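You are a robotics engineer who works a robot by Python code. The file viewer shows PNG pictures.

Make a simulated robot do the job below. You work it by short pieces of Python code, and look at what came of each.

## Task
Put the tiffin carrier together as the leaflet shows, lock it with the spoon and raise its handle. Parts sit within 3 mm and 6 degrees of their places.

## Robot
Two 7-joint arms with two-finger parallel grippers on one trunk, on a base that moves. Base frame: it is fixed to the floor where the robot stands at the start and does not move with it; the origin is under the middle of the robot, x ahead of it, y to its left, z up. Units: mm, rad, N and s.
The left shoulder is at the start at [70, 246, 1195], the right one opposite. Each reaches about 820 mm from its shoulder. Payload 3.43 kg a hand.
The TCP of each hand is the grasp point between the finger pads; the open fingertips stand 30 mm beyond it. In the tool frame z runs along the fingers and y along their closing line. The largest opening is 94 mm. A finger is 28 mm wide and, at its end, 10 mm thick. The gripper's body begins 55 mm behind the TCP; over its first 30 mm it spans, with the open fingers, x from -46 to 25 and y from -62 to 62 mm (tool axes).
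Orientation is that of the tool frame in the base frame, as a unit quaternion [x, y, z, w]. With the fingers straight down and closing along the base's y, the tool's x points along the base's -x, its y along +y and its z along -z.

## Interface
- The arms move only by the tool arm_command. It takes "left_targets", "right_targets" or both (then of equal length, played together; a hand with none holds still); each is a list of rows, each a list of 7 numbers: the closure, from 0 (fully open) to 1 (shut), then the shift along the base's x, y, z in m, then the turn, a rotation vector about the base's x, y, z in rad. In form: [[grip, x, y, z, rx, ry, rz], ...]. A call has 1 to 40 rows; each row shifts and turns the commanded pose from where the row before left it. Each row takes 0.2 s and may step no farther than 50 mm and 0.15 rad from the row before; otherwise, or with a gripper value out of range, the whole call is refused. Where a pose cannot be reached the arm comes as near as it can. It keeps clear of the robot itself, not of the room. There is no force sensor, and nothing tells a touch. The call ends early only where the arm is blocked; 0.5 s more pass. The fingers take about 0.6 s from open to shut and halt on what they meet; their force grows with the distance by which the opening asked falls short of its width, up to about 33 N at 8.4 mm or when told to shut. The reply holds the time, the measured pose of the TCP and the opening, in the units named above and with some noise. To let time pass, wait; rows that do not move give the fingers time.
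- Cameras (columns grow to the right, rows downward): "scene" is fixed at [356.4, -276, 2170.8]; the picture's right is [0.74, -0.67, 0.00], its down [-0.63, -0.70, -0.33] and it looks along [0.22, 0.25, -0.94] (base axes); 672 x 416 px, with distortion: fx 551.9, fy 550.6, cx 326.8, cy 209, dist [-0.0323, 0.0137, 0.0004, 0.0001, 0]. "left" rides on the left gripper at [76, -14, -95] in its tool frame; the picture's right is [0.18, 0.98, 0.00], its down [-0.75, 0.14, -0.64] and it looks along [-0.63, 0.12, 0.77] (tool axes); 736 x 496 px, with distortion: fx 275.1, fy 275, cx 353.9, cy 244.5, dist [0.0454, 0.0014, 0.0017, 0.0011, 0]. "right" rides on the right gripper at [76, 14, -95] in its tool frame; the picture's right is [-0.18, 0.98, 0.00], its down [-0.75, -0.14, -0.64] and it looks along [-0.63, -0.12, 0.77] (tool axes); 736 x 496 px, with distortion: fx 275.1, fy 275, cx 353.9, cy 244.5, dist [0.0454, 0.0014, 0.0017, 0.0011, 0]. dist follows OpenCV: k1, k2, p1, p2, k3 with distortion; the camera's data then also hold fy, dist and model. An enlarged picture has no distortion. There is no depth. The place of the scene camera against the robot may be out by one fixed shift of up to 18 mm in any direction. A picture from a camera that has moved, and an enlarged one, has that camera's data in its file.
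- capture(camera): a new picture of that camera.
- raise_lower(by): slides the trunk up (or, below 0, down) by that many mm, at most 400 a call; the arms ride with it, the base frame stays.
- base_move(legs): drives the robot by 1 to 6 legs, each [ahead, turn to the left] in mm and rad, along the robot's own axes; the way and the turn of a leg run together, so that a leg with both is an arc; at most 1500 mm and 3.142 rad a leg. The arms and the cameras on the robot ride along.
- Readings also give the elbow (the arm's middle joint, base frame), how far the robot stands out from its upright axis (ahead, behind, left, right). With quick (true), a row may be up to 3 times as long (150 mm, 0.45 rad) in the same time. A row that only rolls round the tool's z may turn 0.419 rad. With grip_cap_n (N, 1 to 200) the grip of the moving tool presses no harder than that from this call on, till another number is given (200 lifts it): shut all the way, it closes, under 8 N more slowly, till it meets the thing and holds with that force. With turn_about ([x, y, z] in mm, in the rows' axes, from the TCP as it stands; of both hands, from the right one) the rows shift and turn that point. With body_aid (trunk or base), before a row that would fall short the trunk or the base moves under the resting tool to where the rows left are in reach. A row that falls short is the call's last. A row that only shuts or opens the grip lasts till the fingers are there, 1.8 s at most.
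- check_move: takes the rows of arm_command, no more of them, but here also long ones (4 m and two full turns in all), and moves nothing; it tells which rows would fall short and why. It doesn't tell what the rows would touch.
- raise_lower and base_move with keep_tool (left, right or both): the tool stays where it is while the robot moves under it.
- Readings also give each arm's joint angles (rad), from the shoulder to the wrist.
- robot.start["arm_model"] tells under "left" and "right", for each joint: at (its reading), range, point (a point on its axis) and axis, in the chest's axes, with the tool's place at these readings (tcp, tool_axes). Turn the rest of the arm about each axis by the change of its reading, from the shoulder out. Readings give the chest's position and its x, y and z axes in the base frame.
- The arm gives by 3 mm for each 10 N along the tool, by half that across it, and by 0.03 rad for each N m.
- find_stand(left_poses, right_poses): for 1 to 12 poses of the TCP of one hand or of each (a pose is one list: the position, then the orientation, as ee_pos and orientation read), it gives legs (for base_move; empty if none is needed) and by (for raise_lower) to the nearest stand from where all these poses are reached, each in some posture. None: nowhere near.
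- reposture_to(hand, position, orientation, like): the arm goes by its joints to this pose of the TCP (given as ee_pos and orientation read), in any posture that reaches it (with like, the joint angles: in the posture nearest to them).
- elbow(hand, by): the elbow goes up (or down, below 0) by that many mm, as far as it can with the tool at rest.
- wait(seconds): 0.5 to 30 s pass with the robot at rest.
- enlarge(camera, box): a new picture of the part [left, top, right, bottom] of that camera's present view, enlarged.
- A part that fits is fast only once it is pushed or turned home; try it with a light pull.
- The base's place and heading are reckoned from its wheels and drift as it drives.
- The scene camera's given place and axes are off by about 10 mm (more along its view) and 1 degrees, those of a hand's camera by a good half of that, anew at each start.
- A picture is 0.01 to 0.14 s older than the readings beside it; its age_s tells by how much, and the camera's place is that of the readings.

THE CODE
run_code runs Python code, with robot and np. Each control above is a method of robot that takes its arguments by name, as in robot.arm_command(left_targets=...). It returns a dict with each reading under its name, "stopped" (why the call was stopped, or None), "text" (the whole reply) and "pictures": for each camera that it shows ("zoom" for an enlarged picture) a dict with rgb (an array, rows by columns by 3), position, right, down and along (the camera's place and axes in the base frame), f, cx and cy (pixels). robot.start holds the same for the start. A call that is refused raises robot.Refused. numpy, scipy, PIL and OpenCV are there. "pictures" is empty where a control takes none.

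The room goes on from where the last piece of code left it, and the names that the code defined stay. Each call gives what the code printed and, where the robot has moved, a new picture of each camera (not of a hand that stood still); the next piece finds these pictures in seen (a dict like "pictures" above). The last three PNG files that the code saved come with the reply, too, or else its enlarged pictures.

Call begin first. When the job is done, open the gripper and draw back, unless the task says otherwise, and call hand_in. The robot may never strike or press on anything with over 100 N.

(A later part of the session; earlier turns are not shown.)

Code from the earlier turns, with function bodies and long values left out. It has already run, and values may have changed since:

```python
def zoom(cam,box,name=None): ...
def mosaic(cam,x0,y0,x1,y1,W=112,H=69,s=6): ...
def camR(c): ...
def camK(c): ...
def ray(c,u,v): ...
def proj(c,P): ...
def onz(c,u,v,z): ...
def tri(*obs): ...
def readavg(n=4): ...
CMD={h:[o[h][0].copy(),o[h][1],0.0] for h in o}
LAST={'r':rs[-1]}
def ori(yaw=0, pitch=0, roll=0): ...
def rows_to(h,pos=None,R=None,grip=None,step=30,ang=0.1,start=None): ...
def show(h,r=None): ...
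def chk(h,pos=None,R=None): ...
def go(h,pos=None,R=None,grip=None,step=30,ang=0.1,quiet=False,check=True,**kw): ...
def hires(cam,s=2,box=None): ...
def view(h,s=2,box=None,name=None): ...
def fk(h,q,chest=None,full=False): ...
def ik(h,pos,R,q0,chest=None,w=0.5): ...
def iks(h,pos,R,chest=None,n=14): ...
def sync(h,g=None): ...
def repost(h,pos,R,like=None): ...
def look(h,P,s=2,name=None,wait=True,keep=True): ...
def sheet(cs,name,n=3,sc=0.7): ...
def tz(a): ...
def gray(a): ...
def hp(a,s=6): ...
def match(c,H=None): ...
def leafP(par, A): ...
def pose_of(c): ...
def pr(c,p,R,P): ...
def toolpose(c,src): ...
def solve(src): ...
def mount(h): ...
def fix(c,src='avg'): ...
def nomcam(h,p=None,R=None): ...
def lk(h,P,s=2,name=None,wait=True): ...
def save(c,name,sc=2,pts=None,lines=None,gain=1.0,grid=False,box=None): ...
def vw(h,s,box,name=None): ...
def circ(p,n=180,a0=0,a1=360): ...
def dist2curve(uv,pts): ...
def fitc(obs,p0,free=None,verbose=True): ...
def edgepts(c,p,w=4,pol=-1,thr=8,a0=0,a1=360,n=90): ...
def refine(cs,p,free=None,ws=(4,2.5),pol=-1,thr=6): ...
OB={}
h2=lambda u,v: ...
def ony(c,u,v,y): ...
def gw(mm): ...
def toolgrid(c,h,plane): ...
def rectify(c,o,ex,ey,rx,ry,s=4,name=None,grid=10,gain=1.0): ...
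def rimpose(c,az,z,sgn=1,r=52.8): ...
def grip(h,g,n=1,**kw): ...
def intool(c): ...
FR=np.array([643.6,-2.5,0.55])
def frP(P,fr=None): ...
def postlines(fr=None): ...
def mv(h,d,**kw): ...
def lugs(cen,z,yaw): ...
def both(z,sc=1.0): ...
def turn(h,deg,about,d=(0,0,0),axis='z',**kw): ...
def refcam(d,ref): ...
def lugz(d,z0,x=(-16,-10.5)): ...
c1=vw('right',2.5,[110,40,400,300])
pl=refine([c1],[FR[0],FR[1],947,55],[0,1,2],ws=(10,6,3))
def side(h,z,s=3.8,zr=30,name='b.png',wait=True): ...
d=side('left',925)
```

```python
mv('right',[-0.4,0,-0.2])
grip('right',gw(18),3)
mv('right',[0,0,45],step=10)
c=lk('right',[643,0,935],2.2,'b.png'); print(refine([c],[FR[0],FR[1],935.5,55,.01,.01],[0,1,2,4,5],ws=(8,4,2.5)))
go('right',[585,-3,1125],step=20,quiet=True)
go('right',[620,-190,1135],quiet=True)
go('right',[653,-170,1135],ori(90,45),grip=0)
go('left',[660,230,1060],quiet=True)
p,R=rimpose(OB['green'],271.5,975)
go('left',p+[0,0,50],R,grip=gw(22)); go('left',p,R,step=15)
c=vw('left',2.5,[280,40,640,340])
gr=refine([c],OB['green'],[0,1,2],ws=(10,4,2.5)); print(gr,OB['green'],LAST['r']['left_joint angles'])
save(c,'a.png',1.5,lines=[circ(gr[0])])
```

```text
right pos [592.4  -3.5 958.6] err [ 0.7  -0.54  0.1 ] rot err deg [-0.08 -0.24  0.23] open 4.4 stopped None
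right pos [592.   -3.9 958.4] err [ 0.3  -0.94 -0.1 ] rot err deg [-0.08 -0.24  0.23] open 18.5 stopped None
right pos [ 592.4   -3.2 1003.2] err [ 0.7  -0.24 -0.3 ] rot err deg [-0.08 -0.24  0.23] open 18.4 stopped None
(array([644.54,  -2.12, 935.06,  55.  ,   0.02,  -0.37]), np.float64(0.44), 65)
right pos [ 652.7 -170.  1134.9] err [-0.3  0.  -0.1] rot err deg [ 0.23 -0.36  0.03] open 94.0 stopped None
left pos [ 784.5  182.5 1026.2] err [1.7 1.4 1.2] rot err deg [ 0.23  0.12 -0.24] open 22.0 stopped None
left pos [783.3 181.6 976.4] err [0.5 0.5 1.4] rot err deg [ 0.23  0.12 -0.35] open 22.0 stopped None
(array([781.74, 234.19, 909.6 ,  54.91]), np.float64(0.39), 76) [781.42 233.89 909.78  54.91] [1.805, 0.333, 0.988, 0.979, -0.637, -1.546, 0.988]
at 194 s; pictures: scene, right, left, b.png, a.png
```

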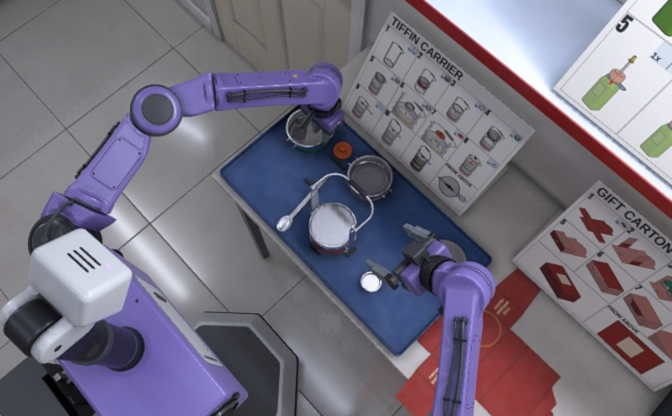

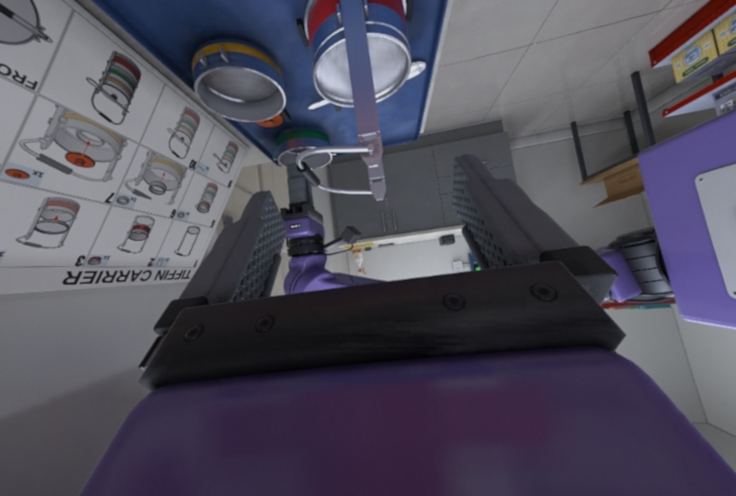

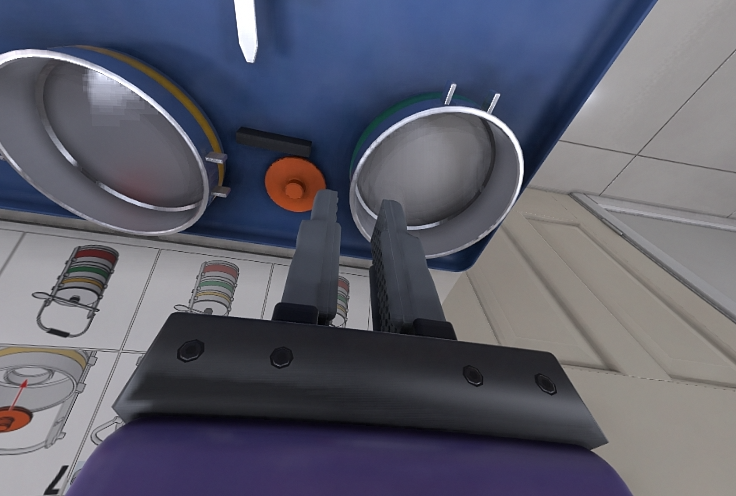

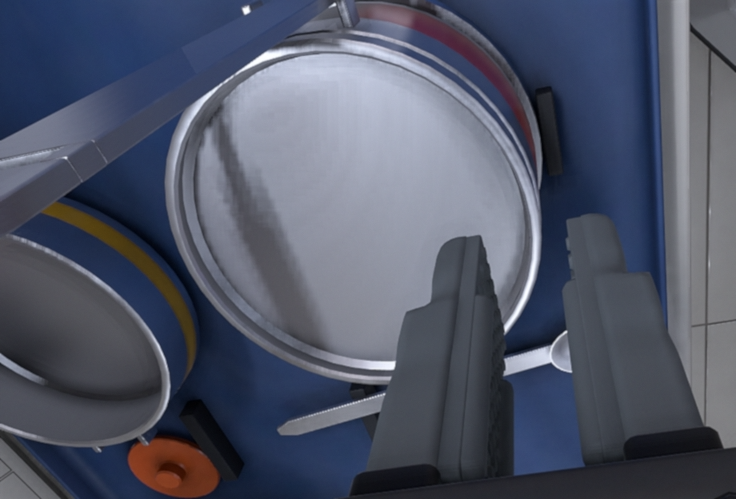

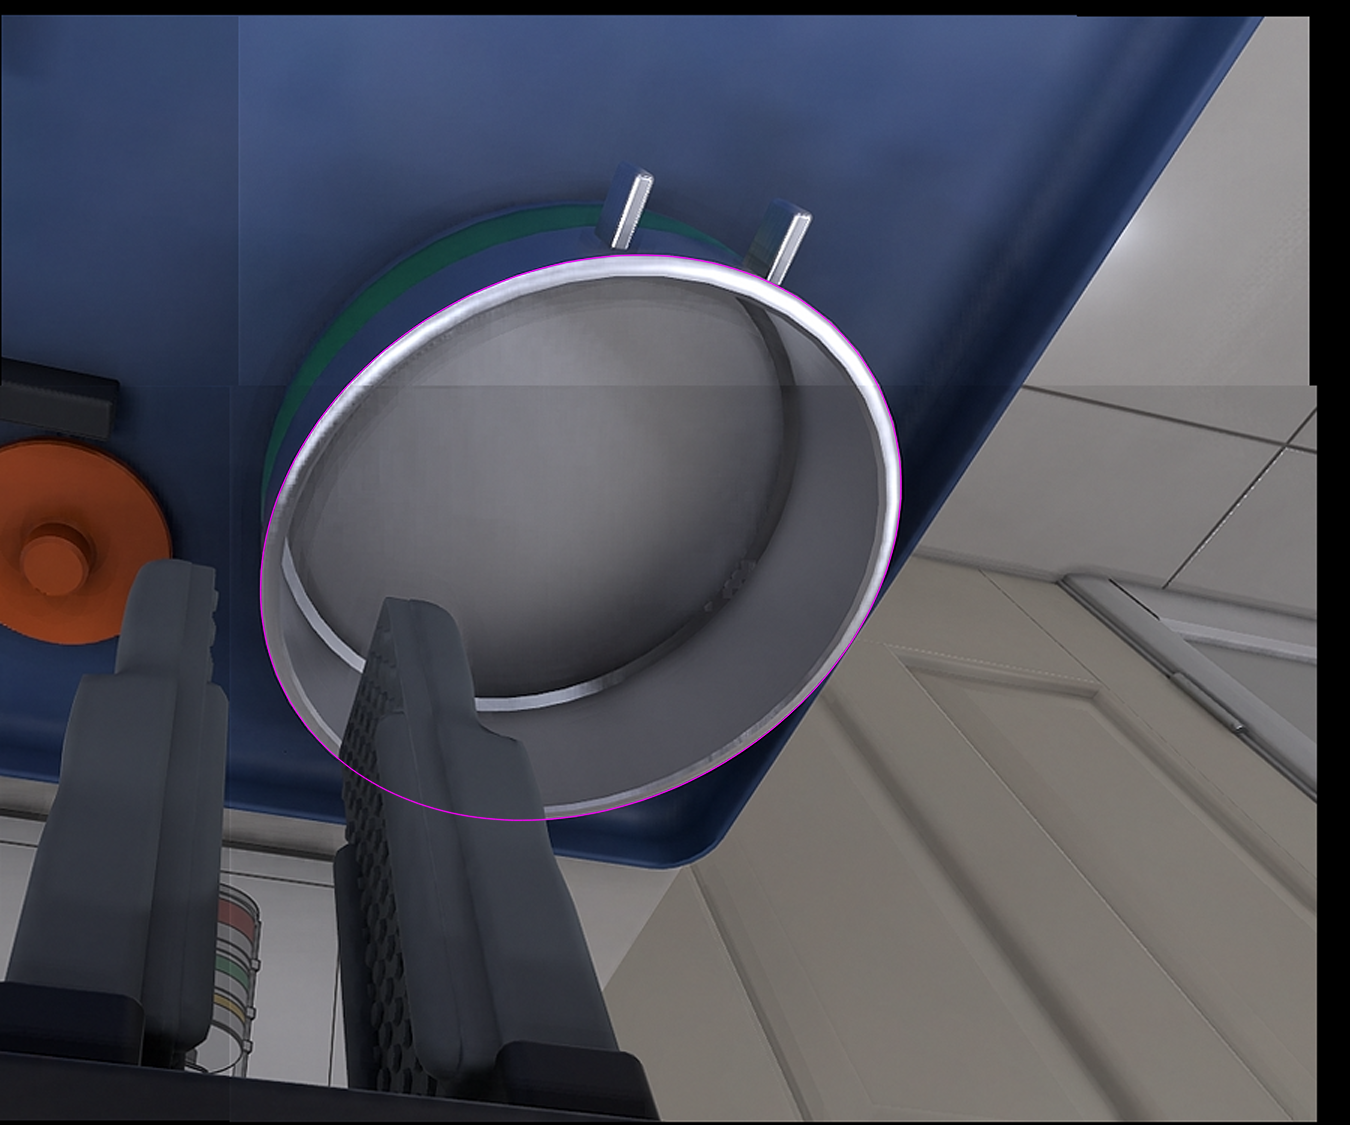

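```python
h15=lambda u,v:((u+.5)/1.5-.5,(v+.5)/1.5-.5)
A=onz(c,*h15(646,174),904.3);B=onz(c,*h15(803,213),904.3); cc=gr[0][:2]; m=(A+B)/2
az=np.degrees(np.arctan2(m[1]-cc[1],m[0]-cc[0]))%360
print(A,B,np.linalg.norm(A-B),az,np.linalg.norm(m[:2]-cc))
assert abs(az-181)<3
p,R=rimpose([781.6,234.0],az+90,914.7,1,53.3); go('left',p-[0.7,0.7,0.5],R,step=10)
grip('left',gw(11)); grip('left',1.0,3)
mv('left',[0,0,25],step=8)
c1=vw('left',2.5,[340,90,634,340])
tin=refine([c1],[781.6,234,934.5,55,0.01,0.01],[0,1,2,4,5],ws=(12,6,3));print(tin)
save(c1,'a.png',1.5,lines=[circ(tin[0])]+lugs(tin[0],tin[0][2],az-90))
```

```text
[718.93 221.02 904.3 ] [718.75 245.48 904.3 ] 24.460397289935816 180.85918880870975 62.905807174828574
left pos [784.9 181.2 914.4] err [3.2  1.19 0.2 ] rot err deg [ 0.23  0.23 -0.17] open 22.0 stopped None
left pos [782.6 180.5 914.7] err [0.9  0.49 0.5 ] rot err deg [ 0.23  0.23 -0.17] open 11.2 stopped None
left pos [782.8 180.8 915.9] err [1.1  0.79 1.7 ] rot err deg [ 0.23  0.12 -0.17] open 4.5 stopped None
left pos [783.  182.  939.7] err [1.3  1.99 0.5 ] rot err deg [ 0.34  0.23 -0.29] open 4.7 stopped None
(array([780.82, 234.95, 936.83,  55.  ,   7.6 ,  -0.68]), np.float64(1.21), 9)
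at 199 s; pictures: scene, left, a.png
```

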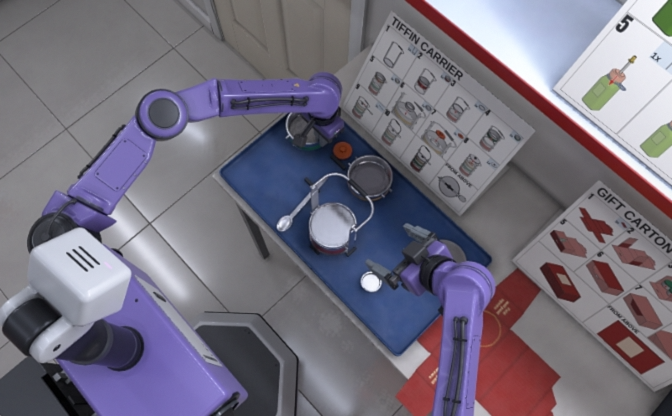

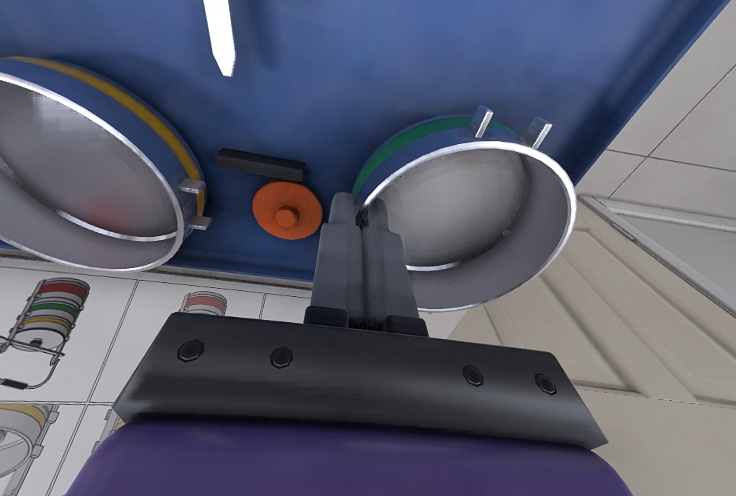

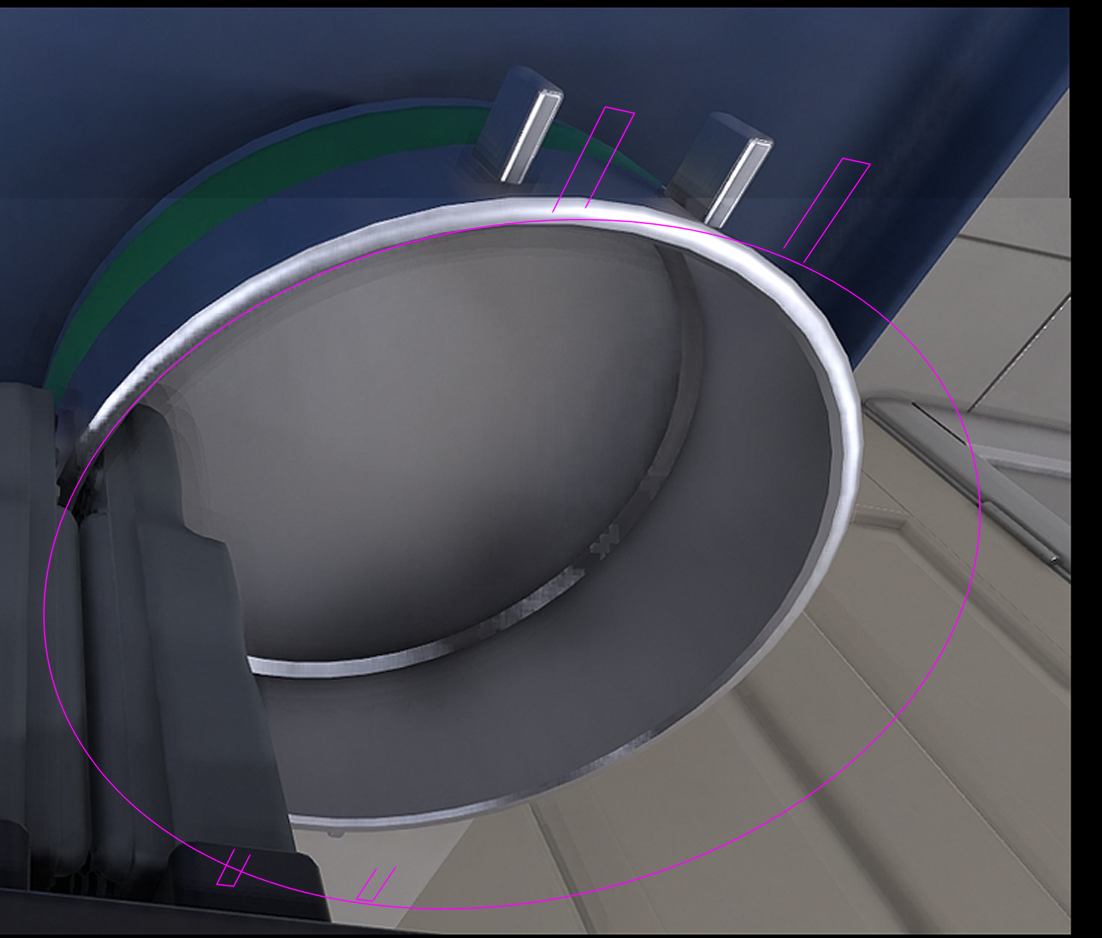

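```python
pk=[h15(*q) for q in[(100,412),(290,265),(545,196),(770,252),(862,430),(810,605),(600,775),(380,830)]]
p1,e,n=fitc([(c1,pk)],[781.6,234,927,55,0.01,0.01],[0,1,2,4,5]); print(p1,e)
tin=refine([c1],p1,[0,1,2,4,5],ws=(6,3));print(tin,c1['T'][0])
c2=vw('left',2.5,[340,90,634,340])
tin=refine([c2],p1,[0,1,2,4,5],ws=(10,6,3));print(tin,c2['T'][0],LAST['r']['left_opening'])
save(c2,'a.png',1.5,lines=[circ(tin[0])]+lugs(tin[0],tin[0][2],az-90))
d=lk('right',[781,230,915],6,'b.png',False)
```

```text
[782.06 234.23 924.47  55.    -0.61   0.63] 2.0213413619578744
(array([782.8 , 234.69, 922.44,  55.  ,   0.5 ,   0.74]), np.float64(0.56), 53) [783.02 181.08 938.85]
(array([782.81, 234.56, 922.34,  55.  ,   0.45,   0.74]), np.float64(0.71), 55) [783.02 180.94 938.79] 4.4
at 200 s; pictures: scene, a.png, b.png
```

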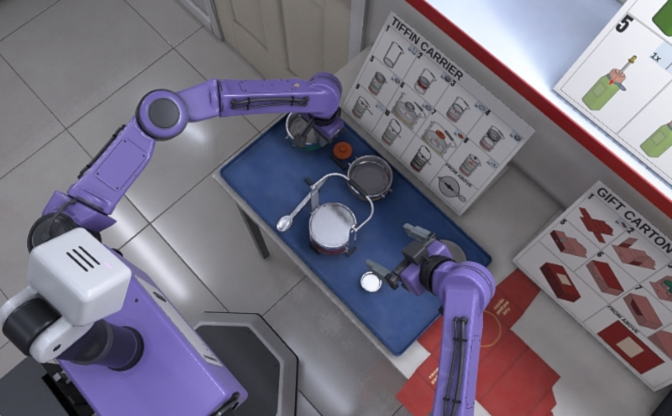

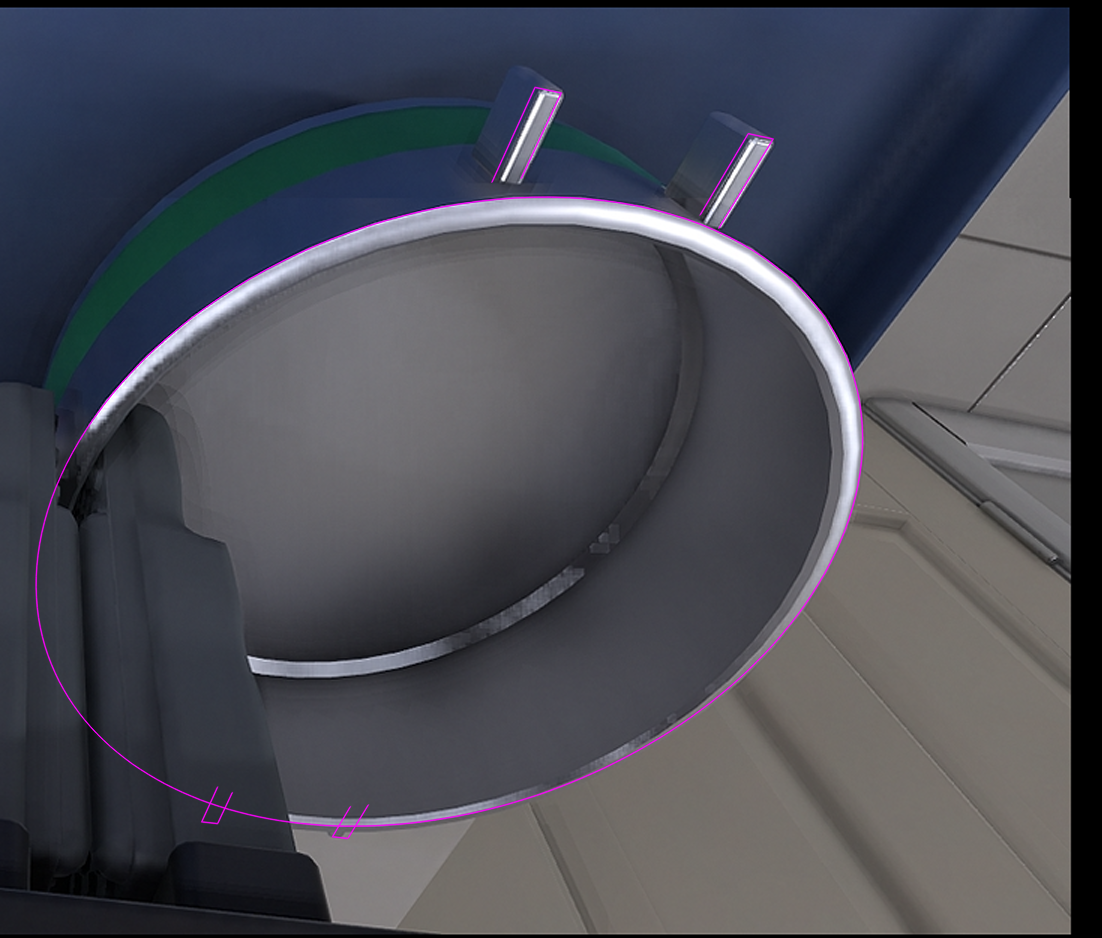

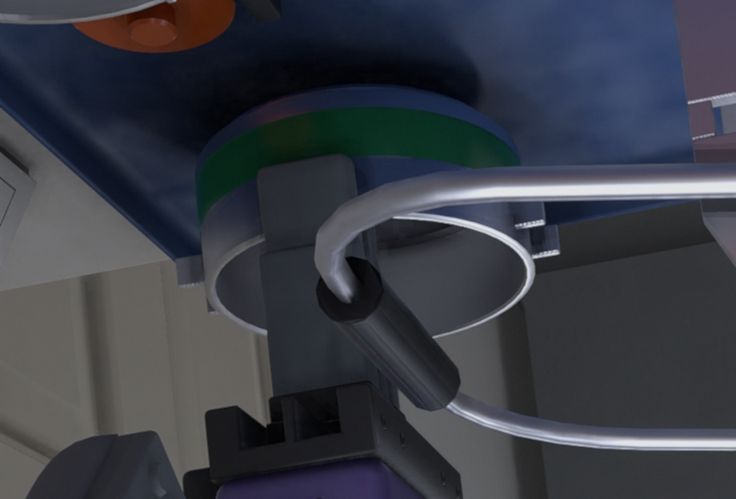

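```python
mv('left',[0,0,-12.5],step=3)
grip('left',gw(18),3)
go('left',[*CMD['left'][0][:2],914.2],step=5)
grip('left',gw(10)); grip('left',1.0,4); LAST['r']=robot.wait(seconds=1.0); show('left')
c0=vw('left',2.5,[340,90,634,340]); print(refine([c0],[782.5,234.5,909.5,55,0.01,0.01],[0,1,2,4,5],ws=(12,6,3)),c0['T'][0])
mv('left',[0,0,20],step=4)
c1=vw('left',2.5,[340,90,634,340])
tin=refine([c1],[782.5,234.5,929.5,55,0.01,0.01],[0,1,2,4,5],ws=(12,6,3));print(tin,c1['T'][0])
save(c1,'a.png',1.5,lines=[circ(tin[0])]+lugs(tin[0],tin[0][2],az-90))
```

```text
left pos [781.6 180.4 927.3] err [-0.1   0.39  0.6 ] rot err deg [ 0.23  0.23 -0.29] open 4.3 stopped None
left pos [781.7 180.3 927.1] err [0.   0.29 0.4 ] rot err deg [ 0.23  0.23 -0.29] open 18.4 stopped None
left pos [781.7 180.8 914.6] err [0.   0.79 0.4 ] rot err deg [ 0.23  0.23 -0.29] open 18.4 stopped None
left pos [782.5 180.9 914.2] err [0.8  0.89 0.  ] rot err deg [ 0.23  0.23 -0.17] open 9.0 stopped None
left pos [782.6 181.4 916. ] err [0.9  1.39 1.8 ] rot err deg [ 0.23  0.12 -0.17] open 5.0 stopped None
left pos [782.6 181.4 916. ] err [0.9  1.39 1.8 ] rot err deg [ 0.23  0.12 -0.17] open 5.0 stopped None
(array([782.13, 234.5 , 908.38,  55.  ,   0.56,   0.35]), np.float64(0.98), 56) [782.43 180.8  914.76]
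left pos [782.3 181.6 933.8] err [ 0.6   1.59 -0.4 ] rot err deg [ 0.23  0.23 -0.17] open 5.0 stopped None
(array([781.96, 234.07, 926.87,  55.  ,   0.39,   0.64]), np.float64(0.67), 52) [782.33 180.52 933.24]
at 209 s; pictures: scene, left, a.png
```

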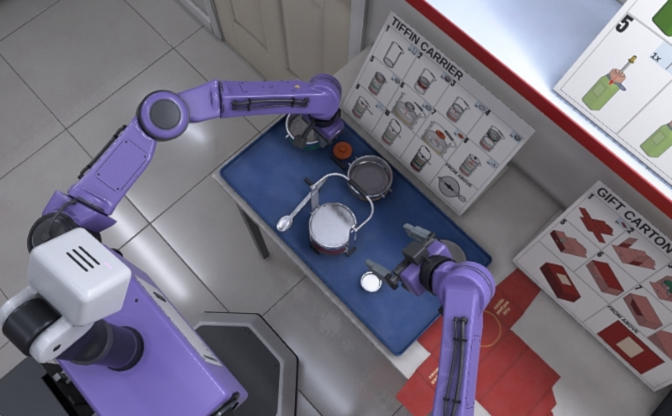

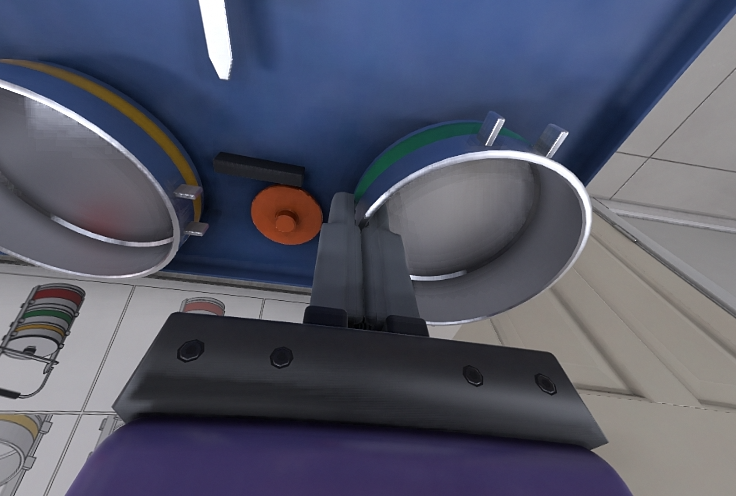

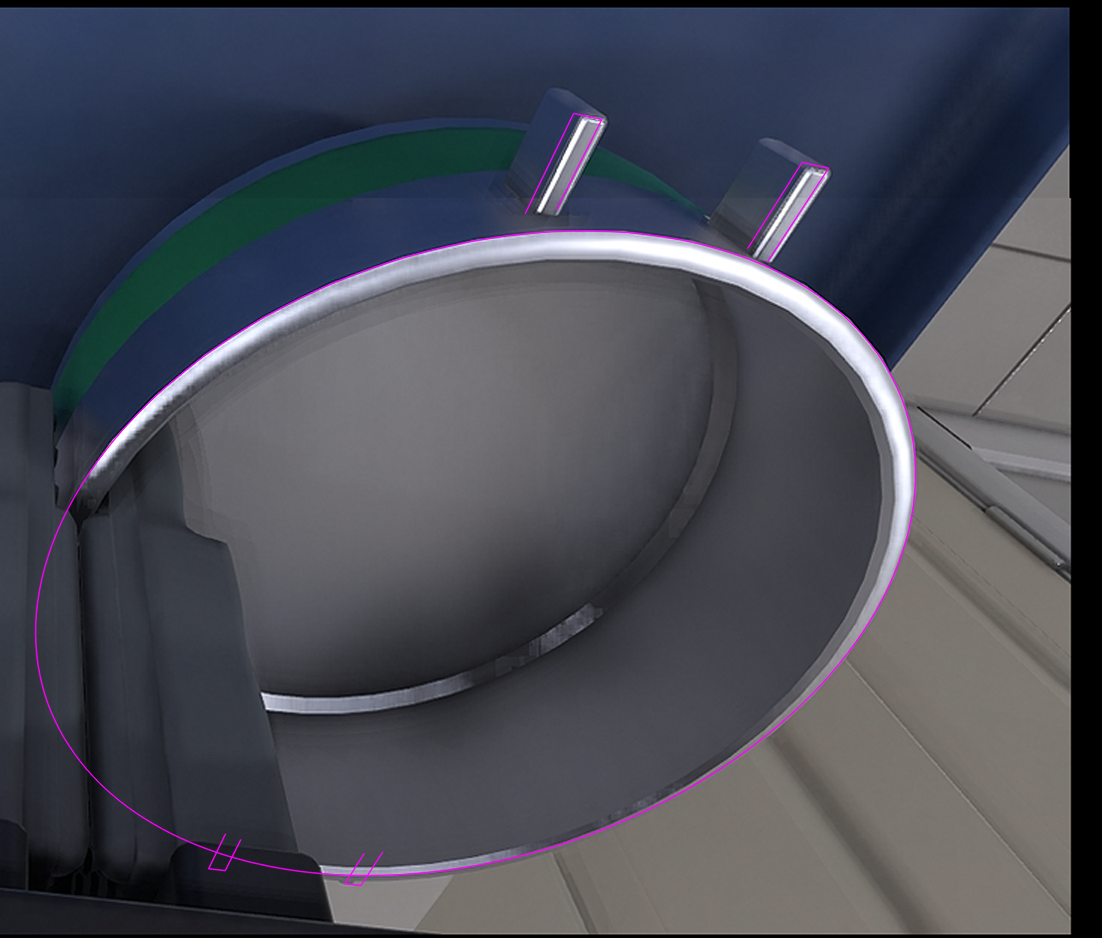

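```python
mv('left',[-30,0,80],step=15,quiet=True)
go('left',[660,200,1140],ori(-45),step=20,ang=0.07,quiet=True)
go('left',[590,130,1140],ori(-88.85),step=20,ang=0.07,quiet=True)
go('left',[589.8,-3.7,1140],step=20)
go('left',[589.8,-3.7,1120],step=8)
c1=vw('left',2.5,[340,60,634,340])
tin=refine([c1],[643.6,-2.5,1114,55,0.01,0.01],[0,1,2,4,5],ws=(12,6,3));print(tin,c1['T'][0])
save(c1,'a.png',1.5,lines=[circ(tin[0])]+lugs(tin[0],tin[0][2],FR[2])+postlines())
```

```text
left pos [ 591.   -4. 1141.] err [ 1.2 -0.3  1. ] rot err deg [ 0.08 -0.08 -0.02] open 4.6 stopped None
left pos [ 591.6   -1.3 1120.5] err [1.8 2.4 0.5] rot err deg [ 0.08 -0.08 -0.02] open 4.6 stopped None
(array([ 645.52,   -3.78, 1111.24,   55.  ,   -0.47,   -1.55]), np.float64(1.03), 59) [ 591.14   -2.48 1120.16]
at 220 s; pictures: scene, left, a.png
```

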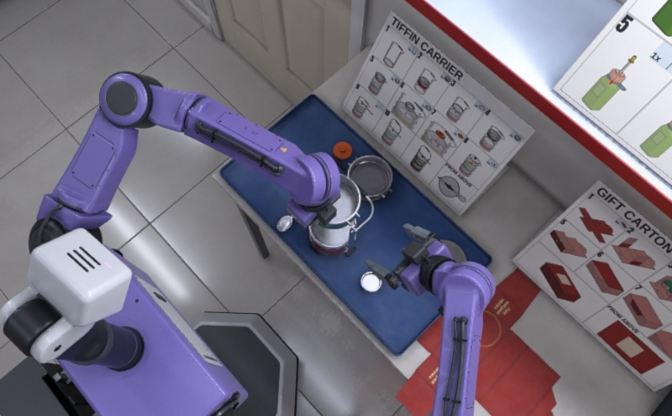

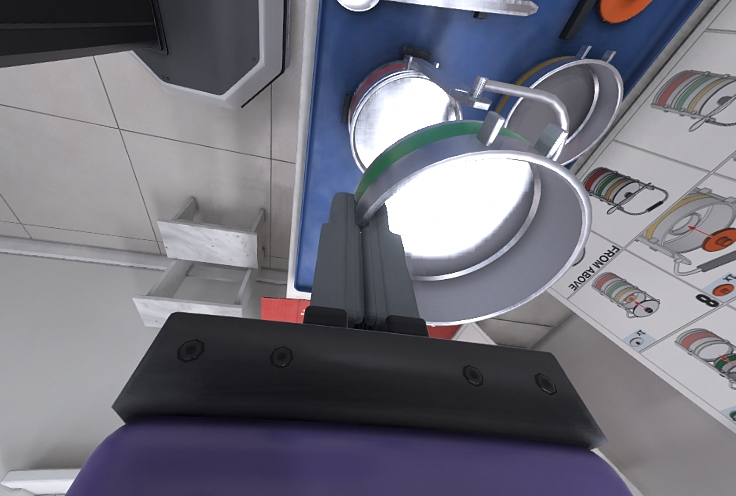

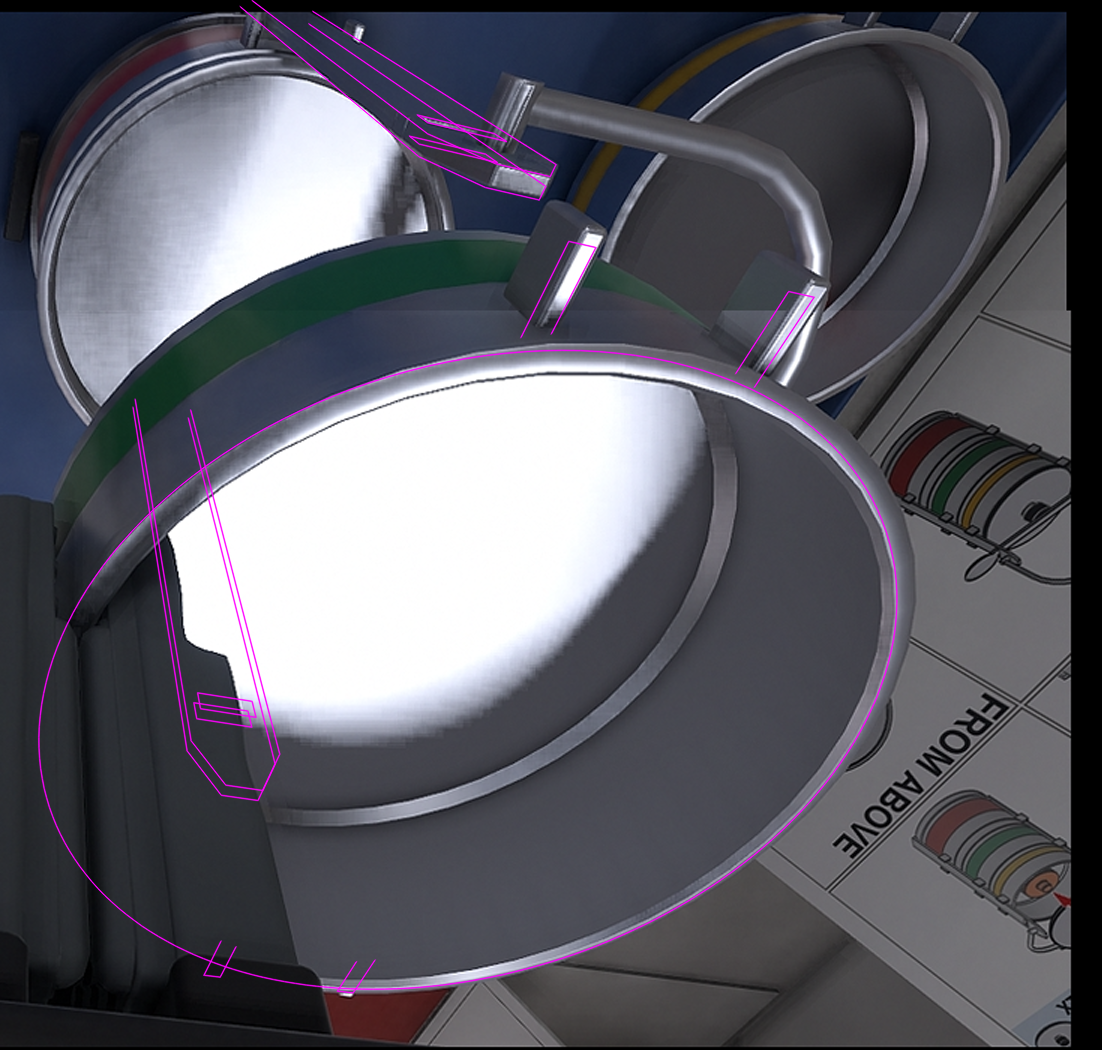

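```python
go('left',[589.5,-3.7,1084.5],step=6)
c,d=both(1063.3)
```

```text
left pos [ 590.9   -3.9 1084.8] err [ 1.4 -0.2  0.3] rot err deg [ 0.24 -0.08 -0.02] open 4.6 stopped None
at 222 s; pictures: scene, left, a.png
```

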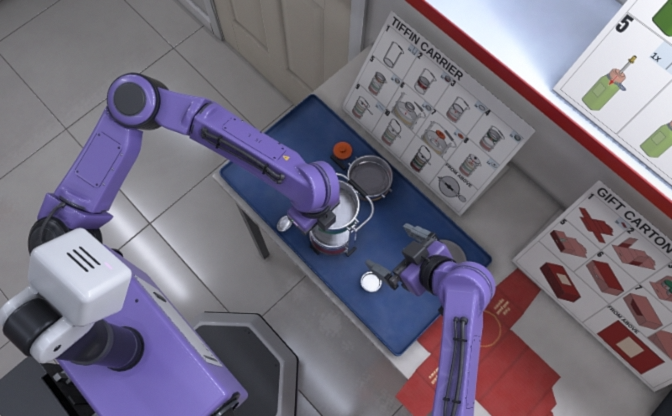

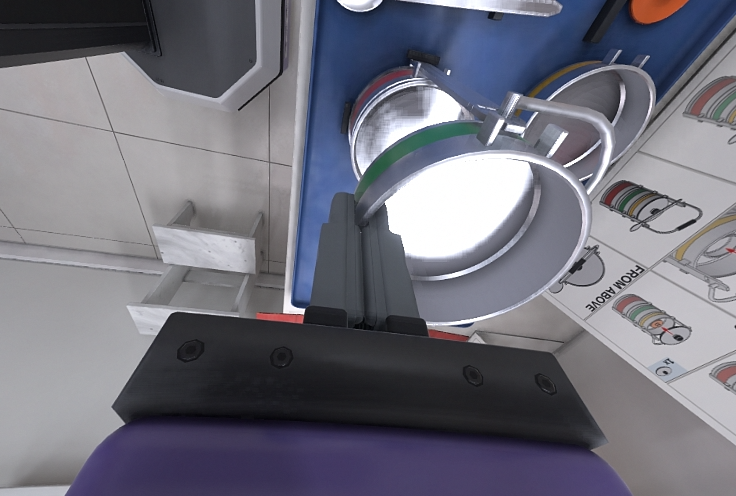

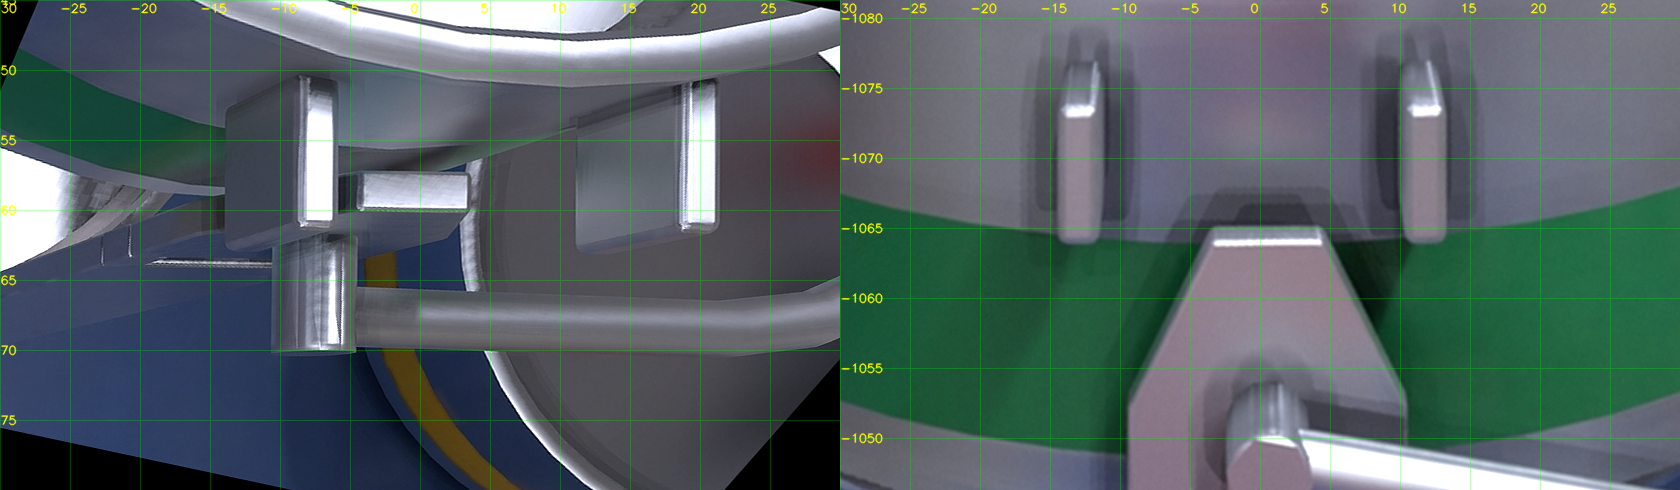

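```python
turn('left',0.65,[FR[0],FR[1],0],(0.3,-0.4,0))
mv('left',[0,0,-24],step=4)
c,d=both(1045)
```

```text
left pos [ 591.7   -4.3 1084.8] err [1.88 0.41 0.3 ] rot err deg [ 0.16  0.   -0.18] open 4.6 stopped None
left pos [ 593.    -3.  1060.4] err [ 3.18  1.71 -0.1 ] rot err deg [ 0.16  0.16 -0.18] open 4.6 stopped None
at 225 s; pictures: scene, left, a.png
```

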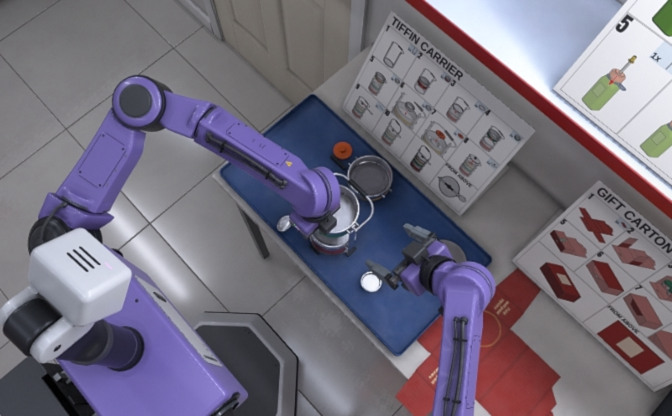

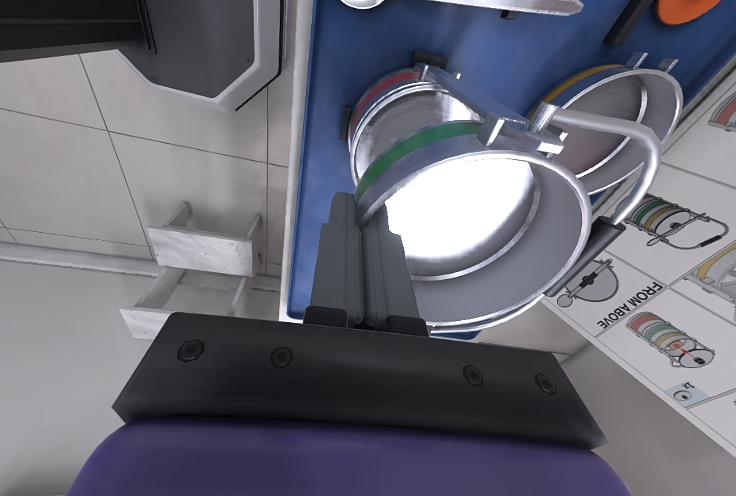

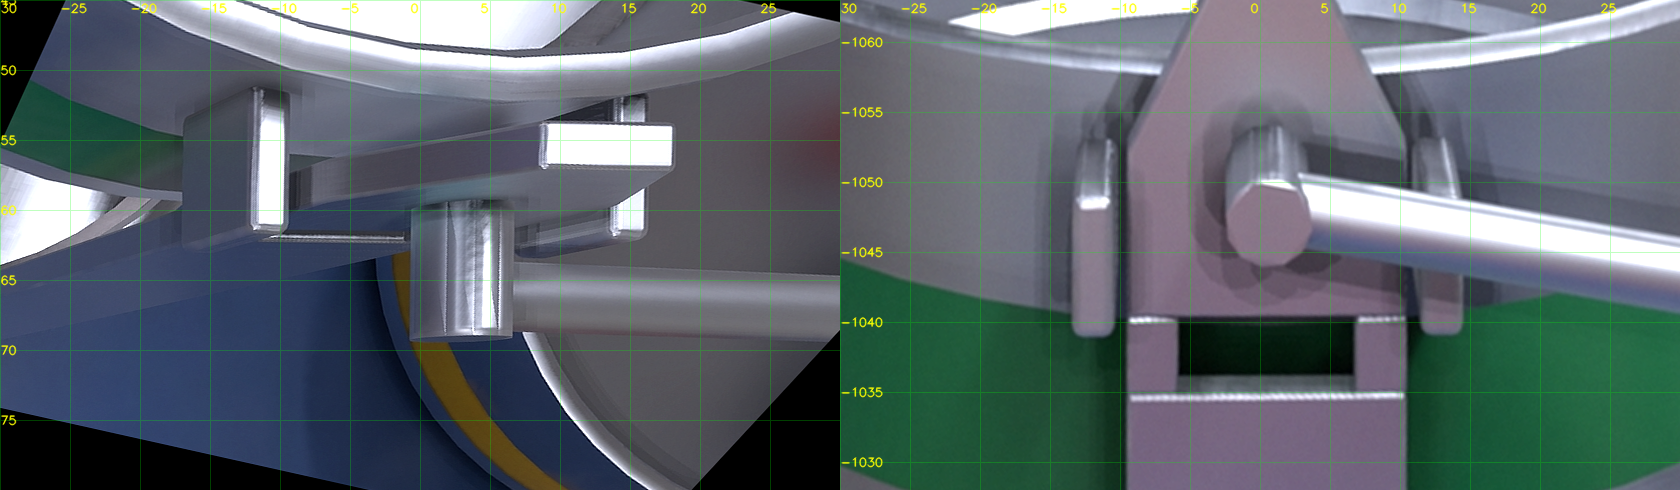

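```python
go('left',[CMD['left'][0][0],CMD['left'][0][1]+0.6,990],step=8)
go('right',[653,-160,990],ori(90,45))
d=side('right',945)
c1=vw('left',2.5,[340,60,634,340]); save(c1,'a.png',1.5,lines=[circ([FR[0],FR[1],935.3,55],60,90,160),circ([FR[0],FR[1],984,55],60,90,160)])
```

```text
left pos [593.4  -3.4 991.5] err [3.58 0.71 1.5 ] rot err deg [ 0.16  0.   -0.18] open 4.6 stopped None
right pos [ 652.  -161.4  989. ] err [-1.  -1.4 -1. ] rot err deg [ 0.15 -0.2   0.27] open 94.0 stopped None
at 230 s; pictures: scene, right, left, b.png, a.png
```

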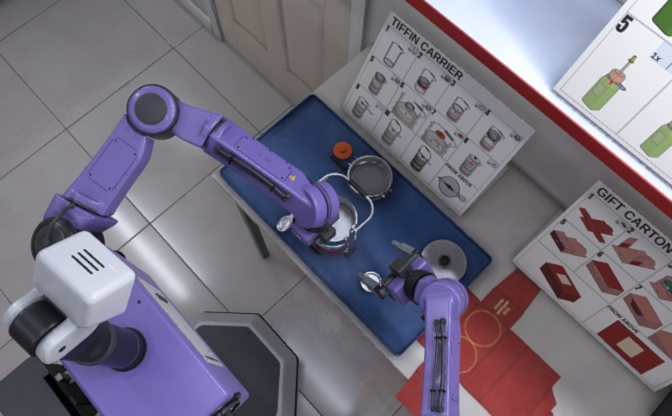

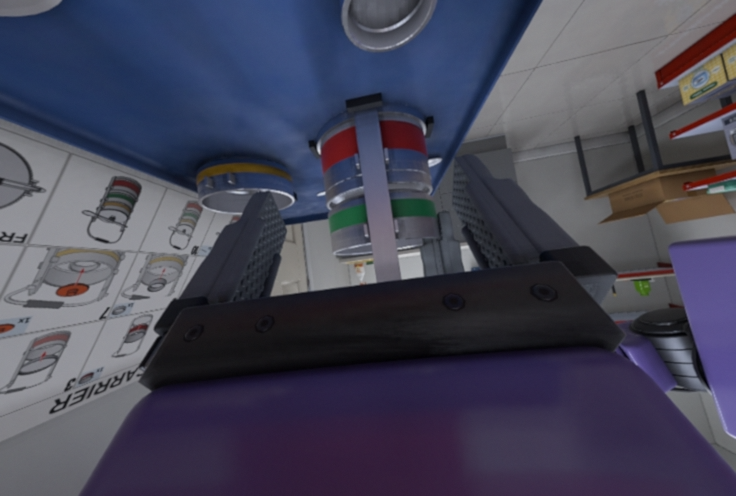

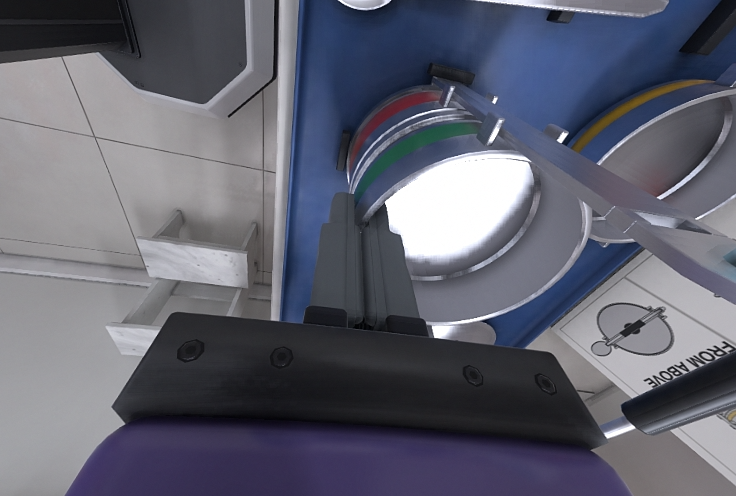

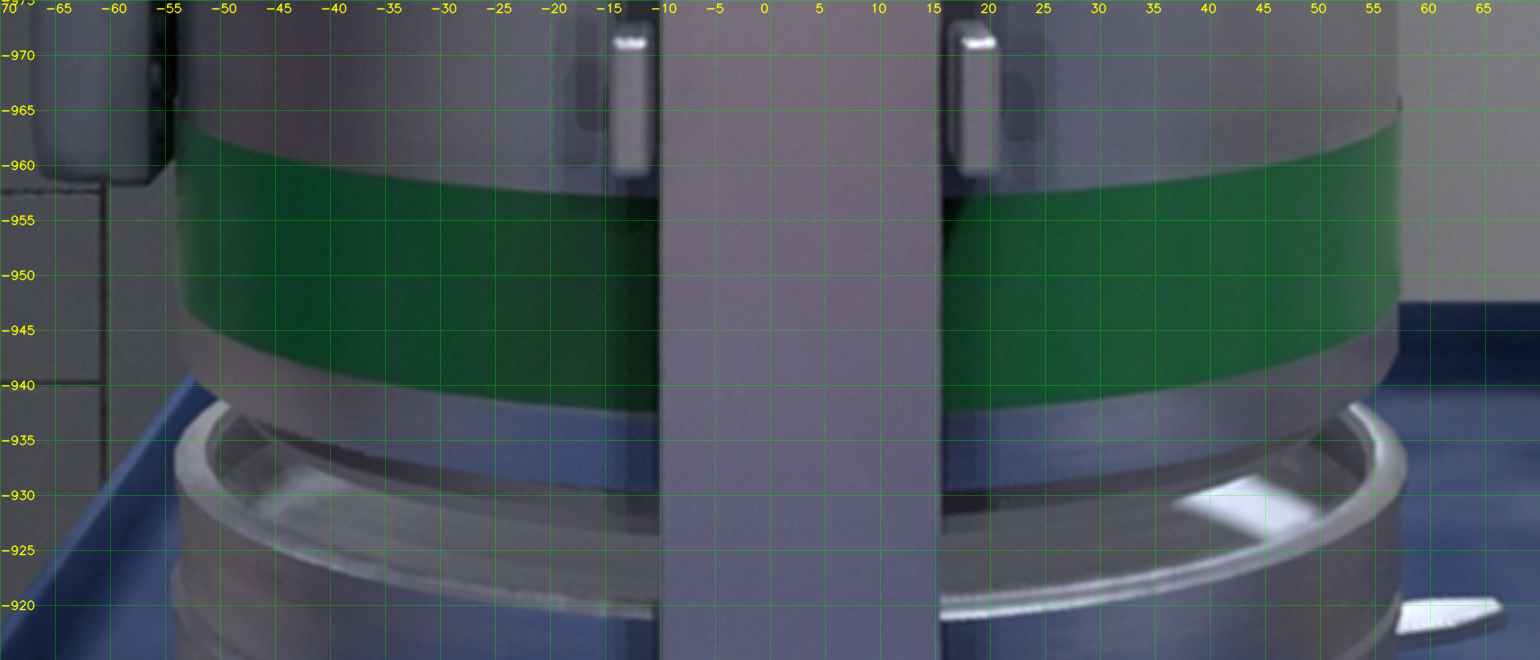

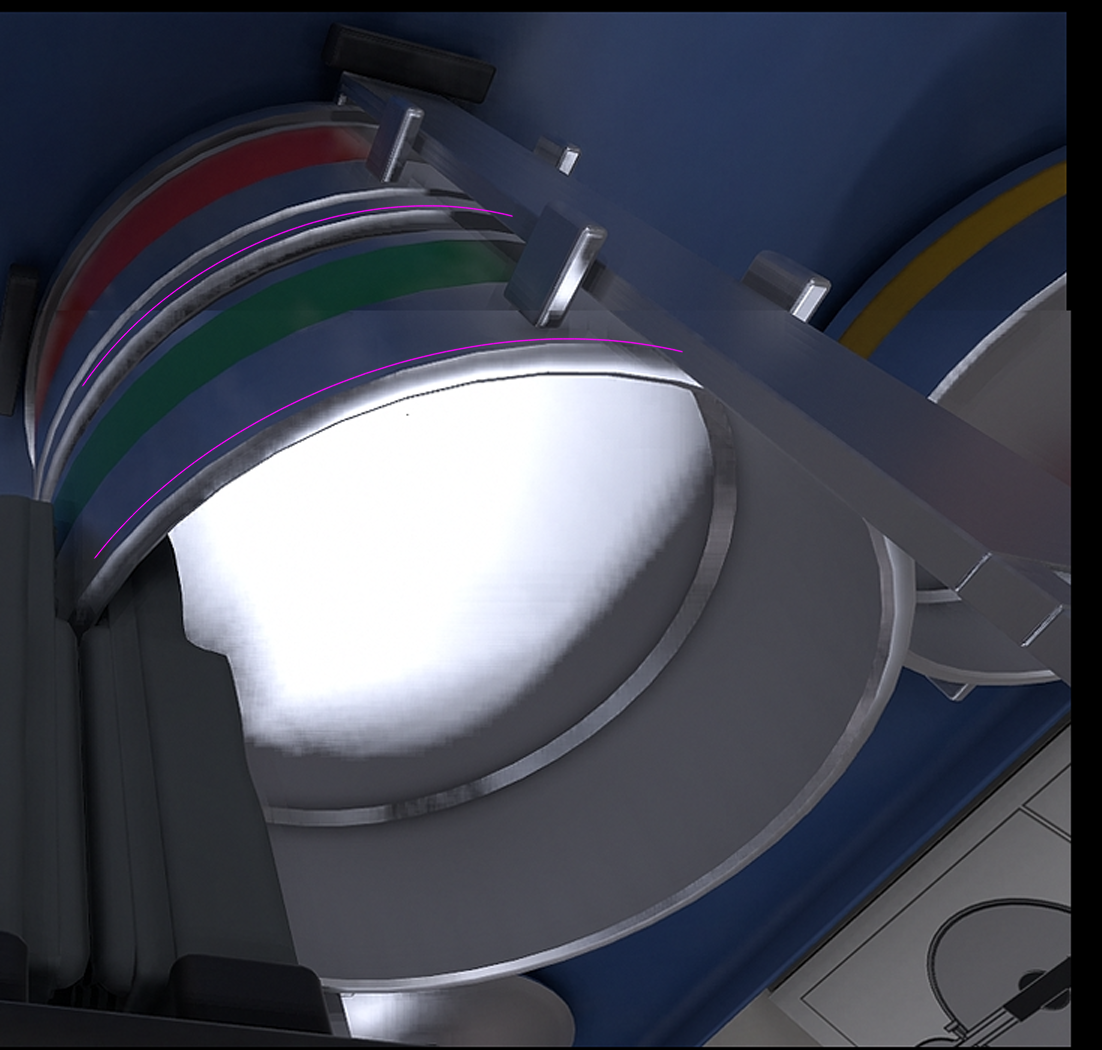

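```python
mv('left',[0,0,-8.7],step=1.5)
d=side('right',945)
```

```text
left pos [592.2  -3.  982.5] err [2.38 1.11 1.2 ] rot err deg [ 0.   -0.16 -0.18] open 4.6 stopped None
at 232 s; pictures: scene, left, b.png
```

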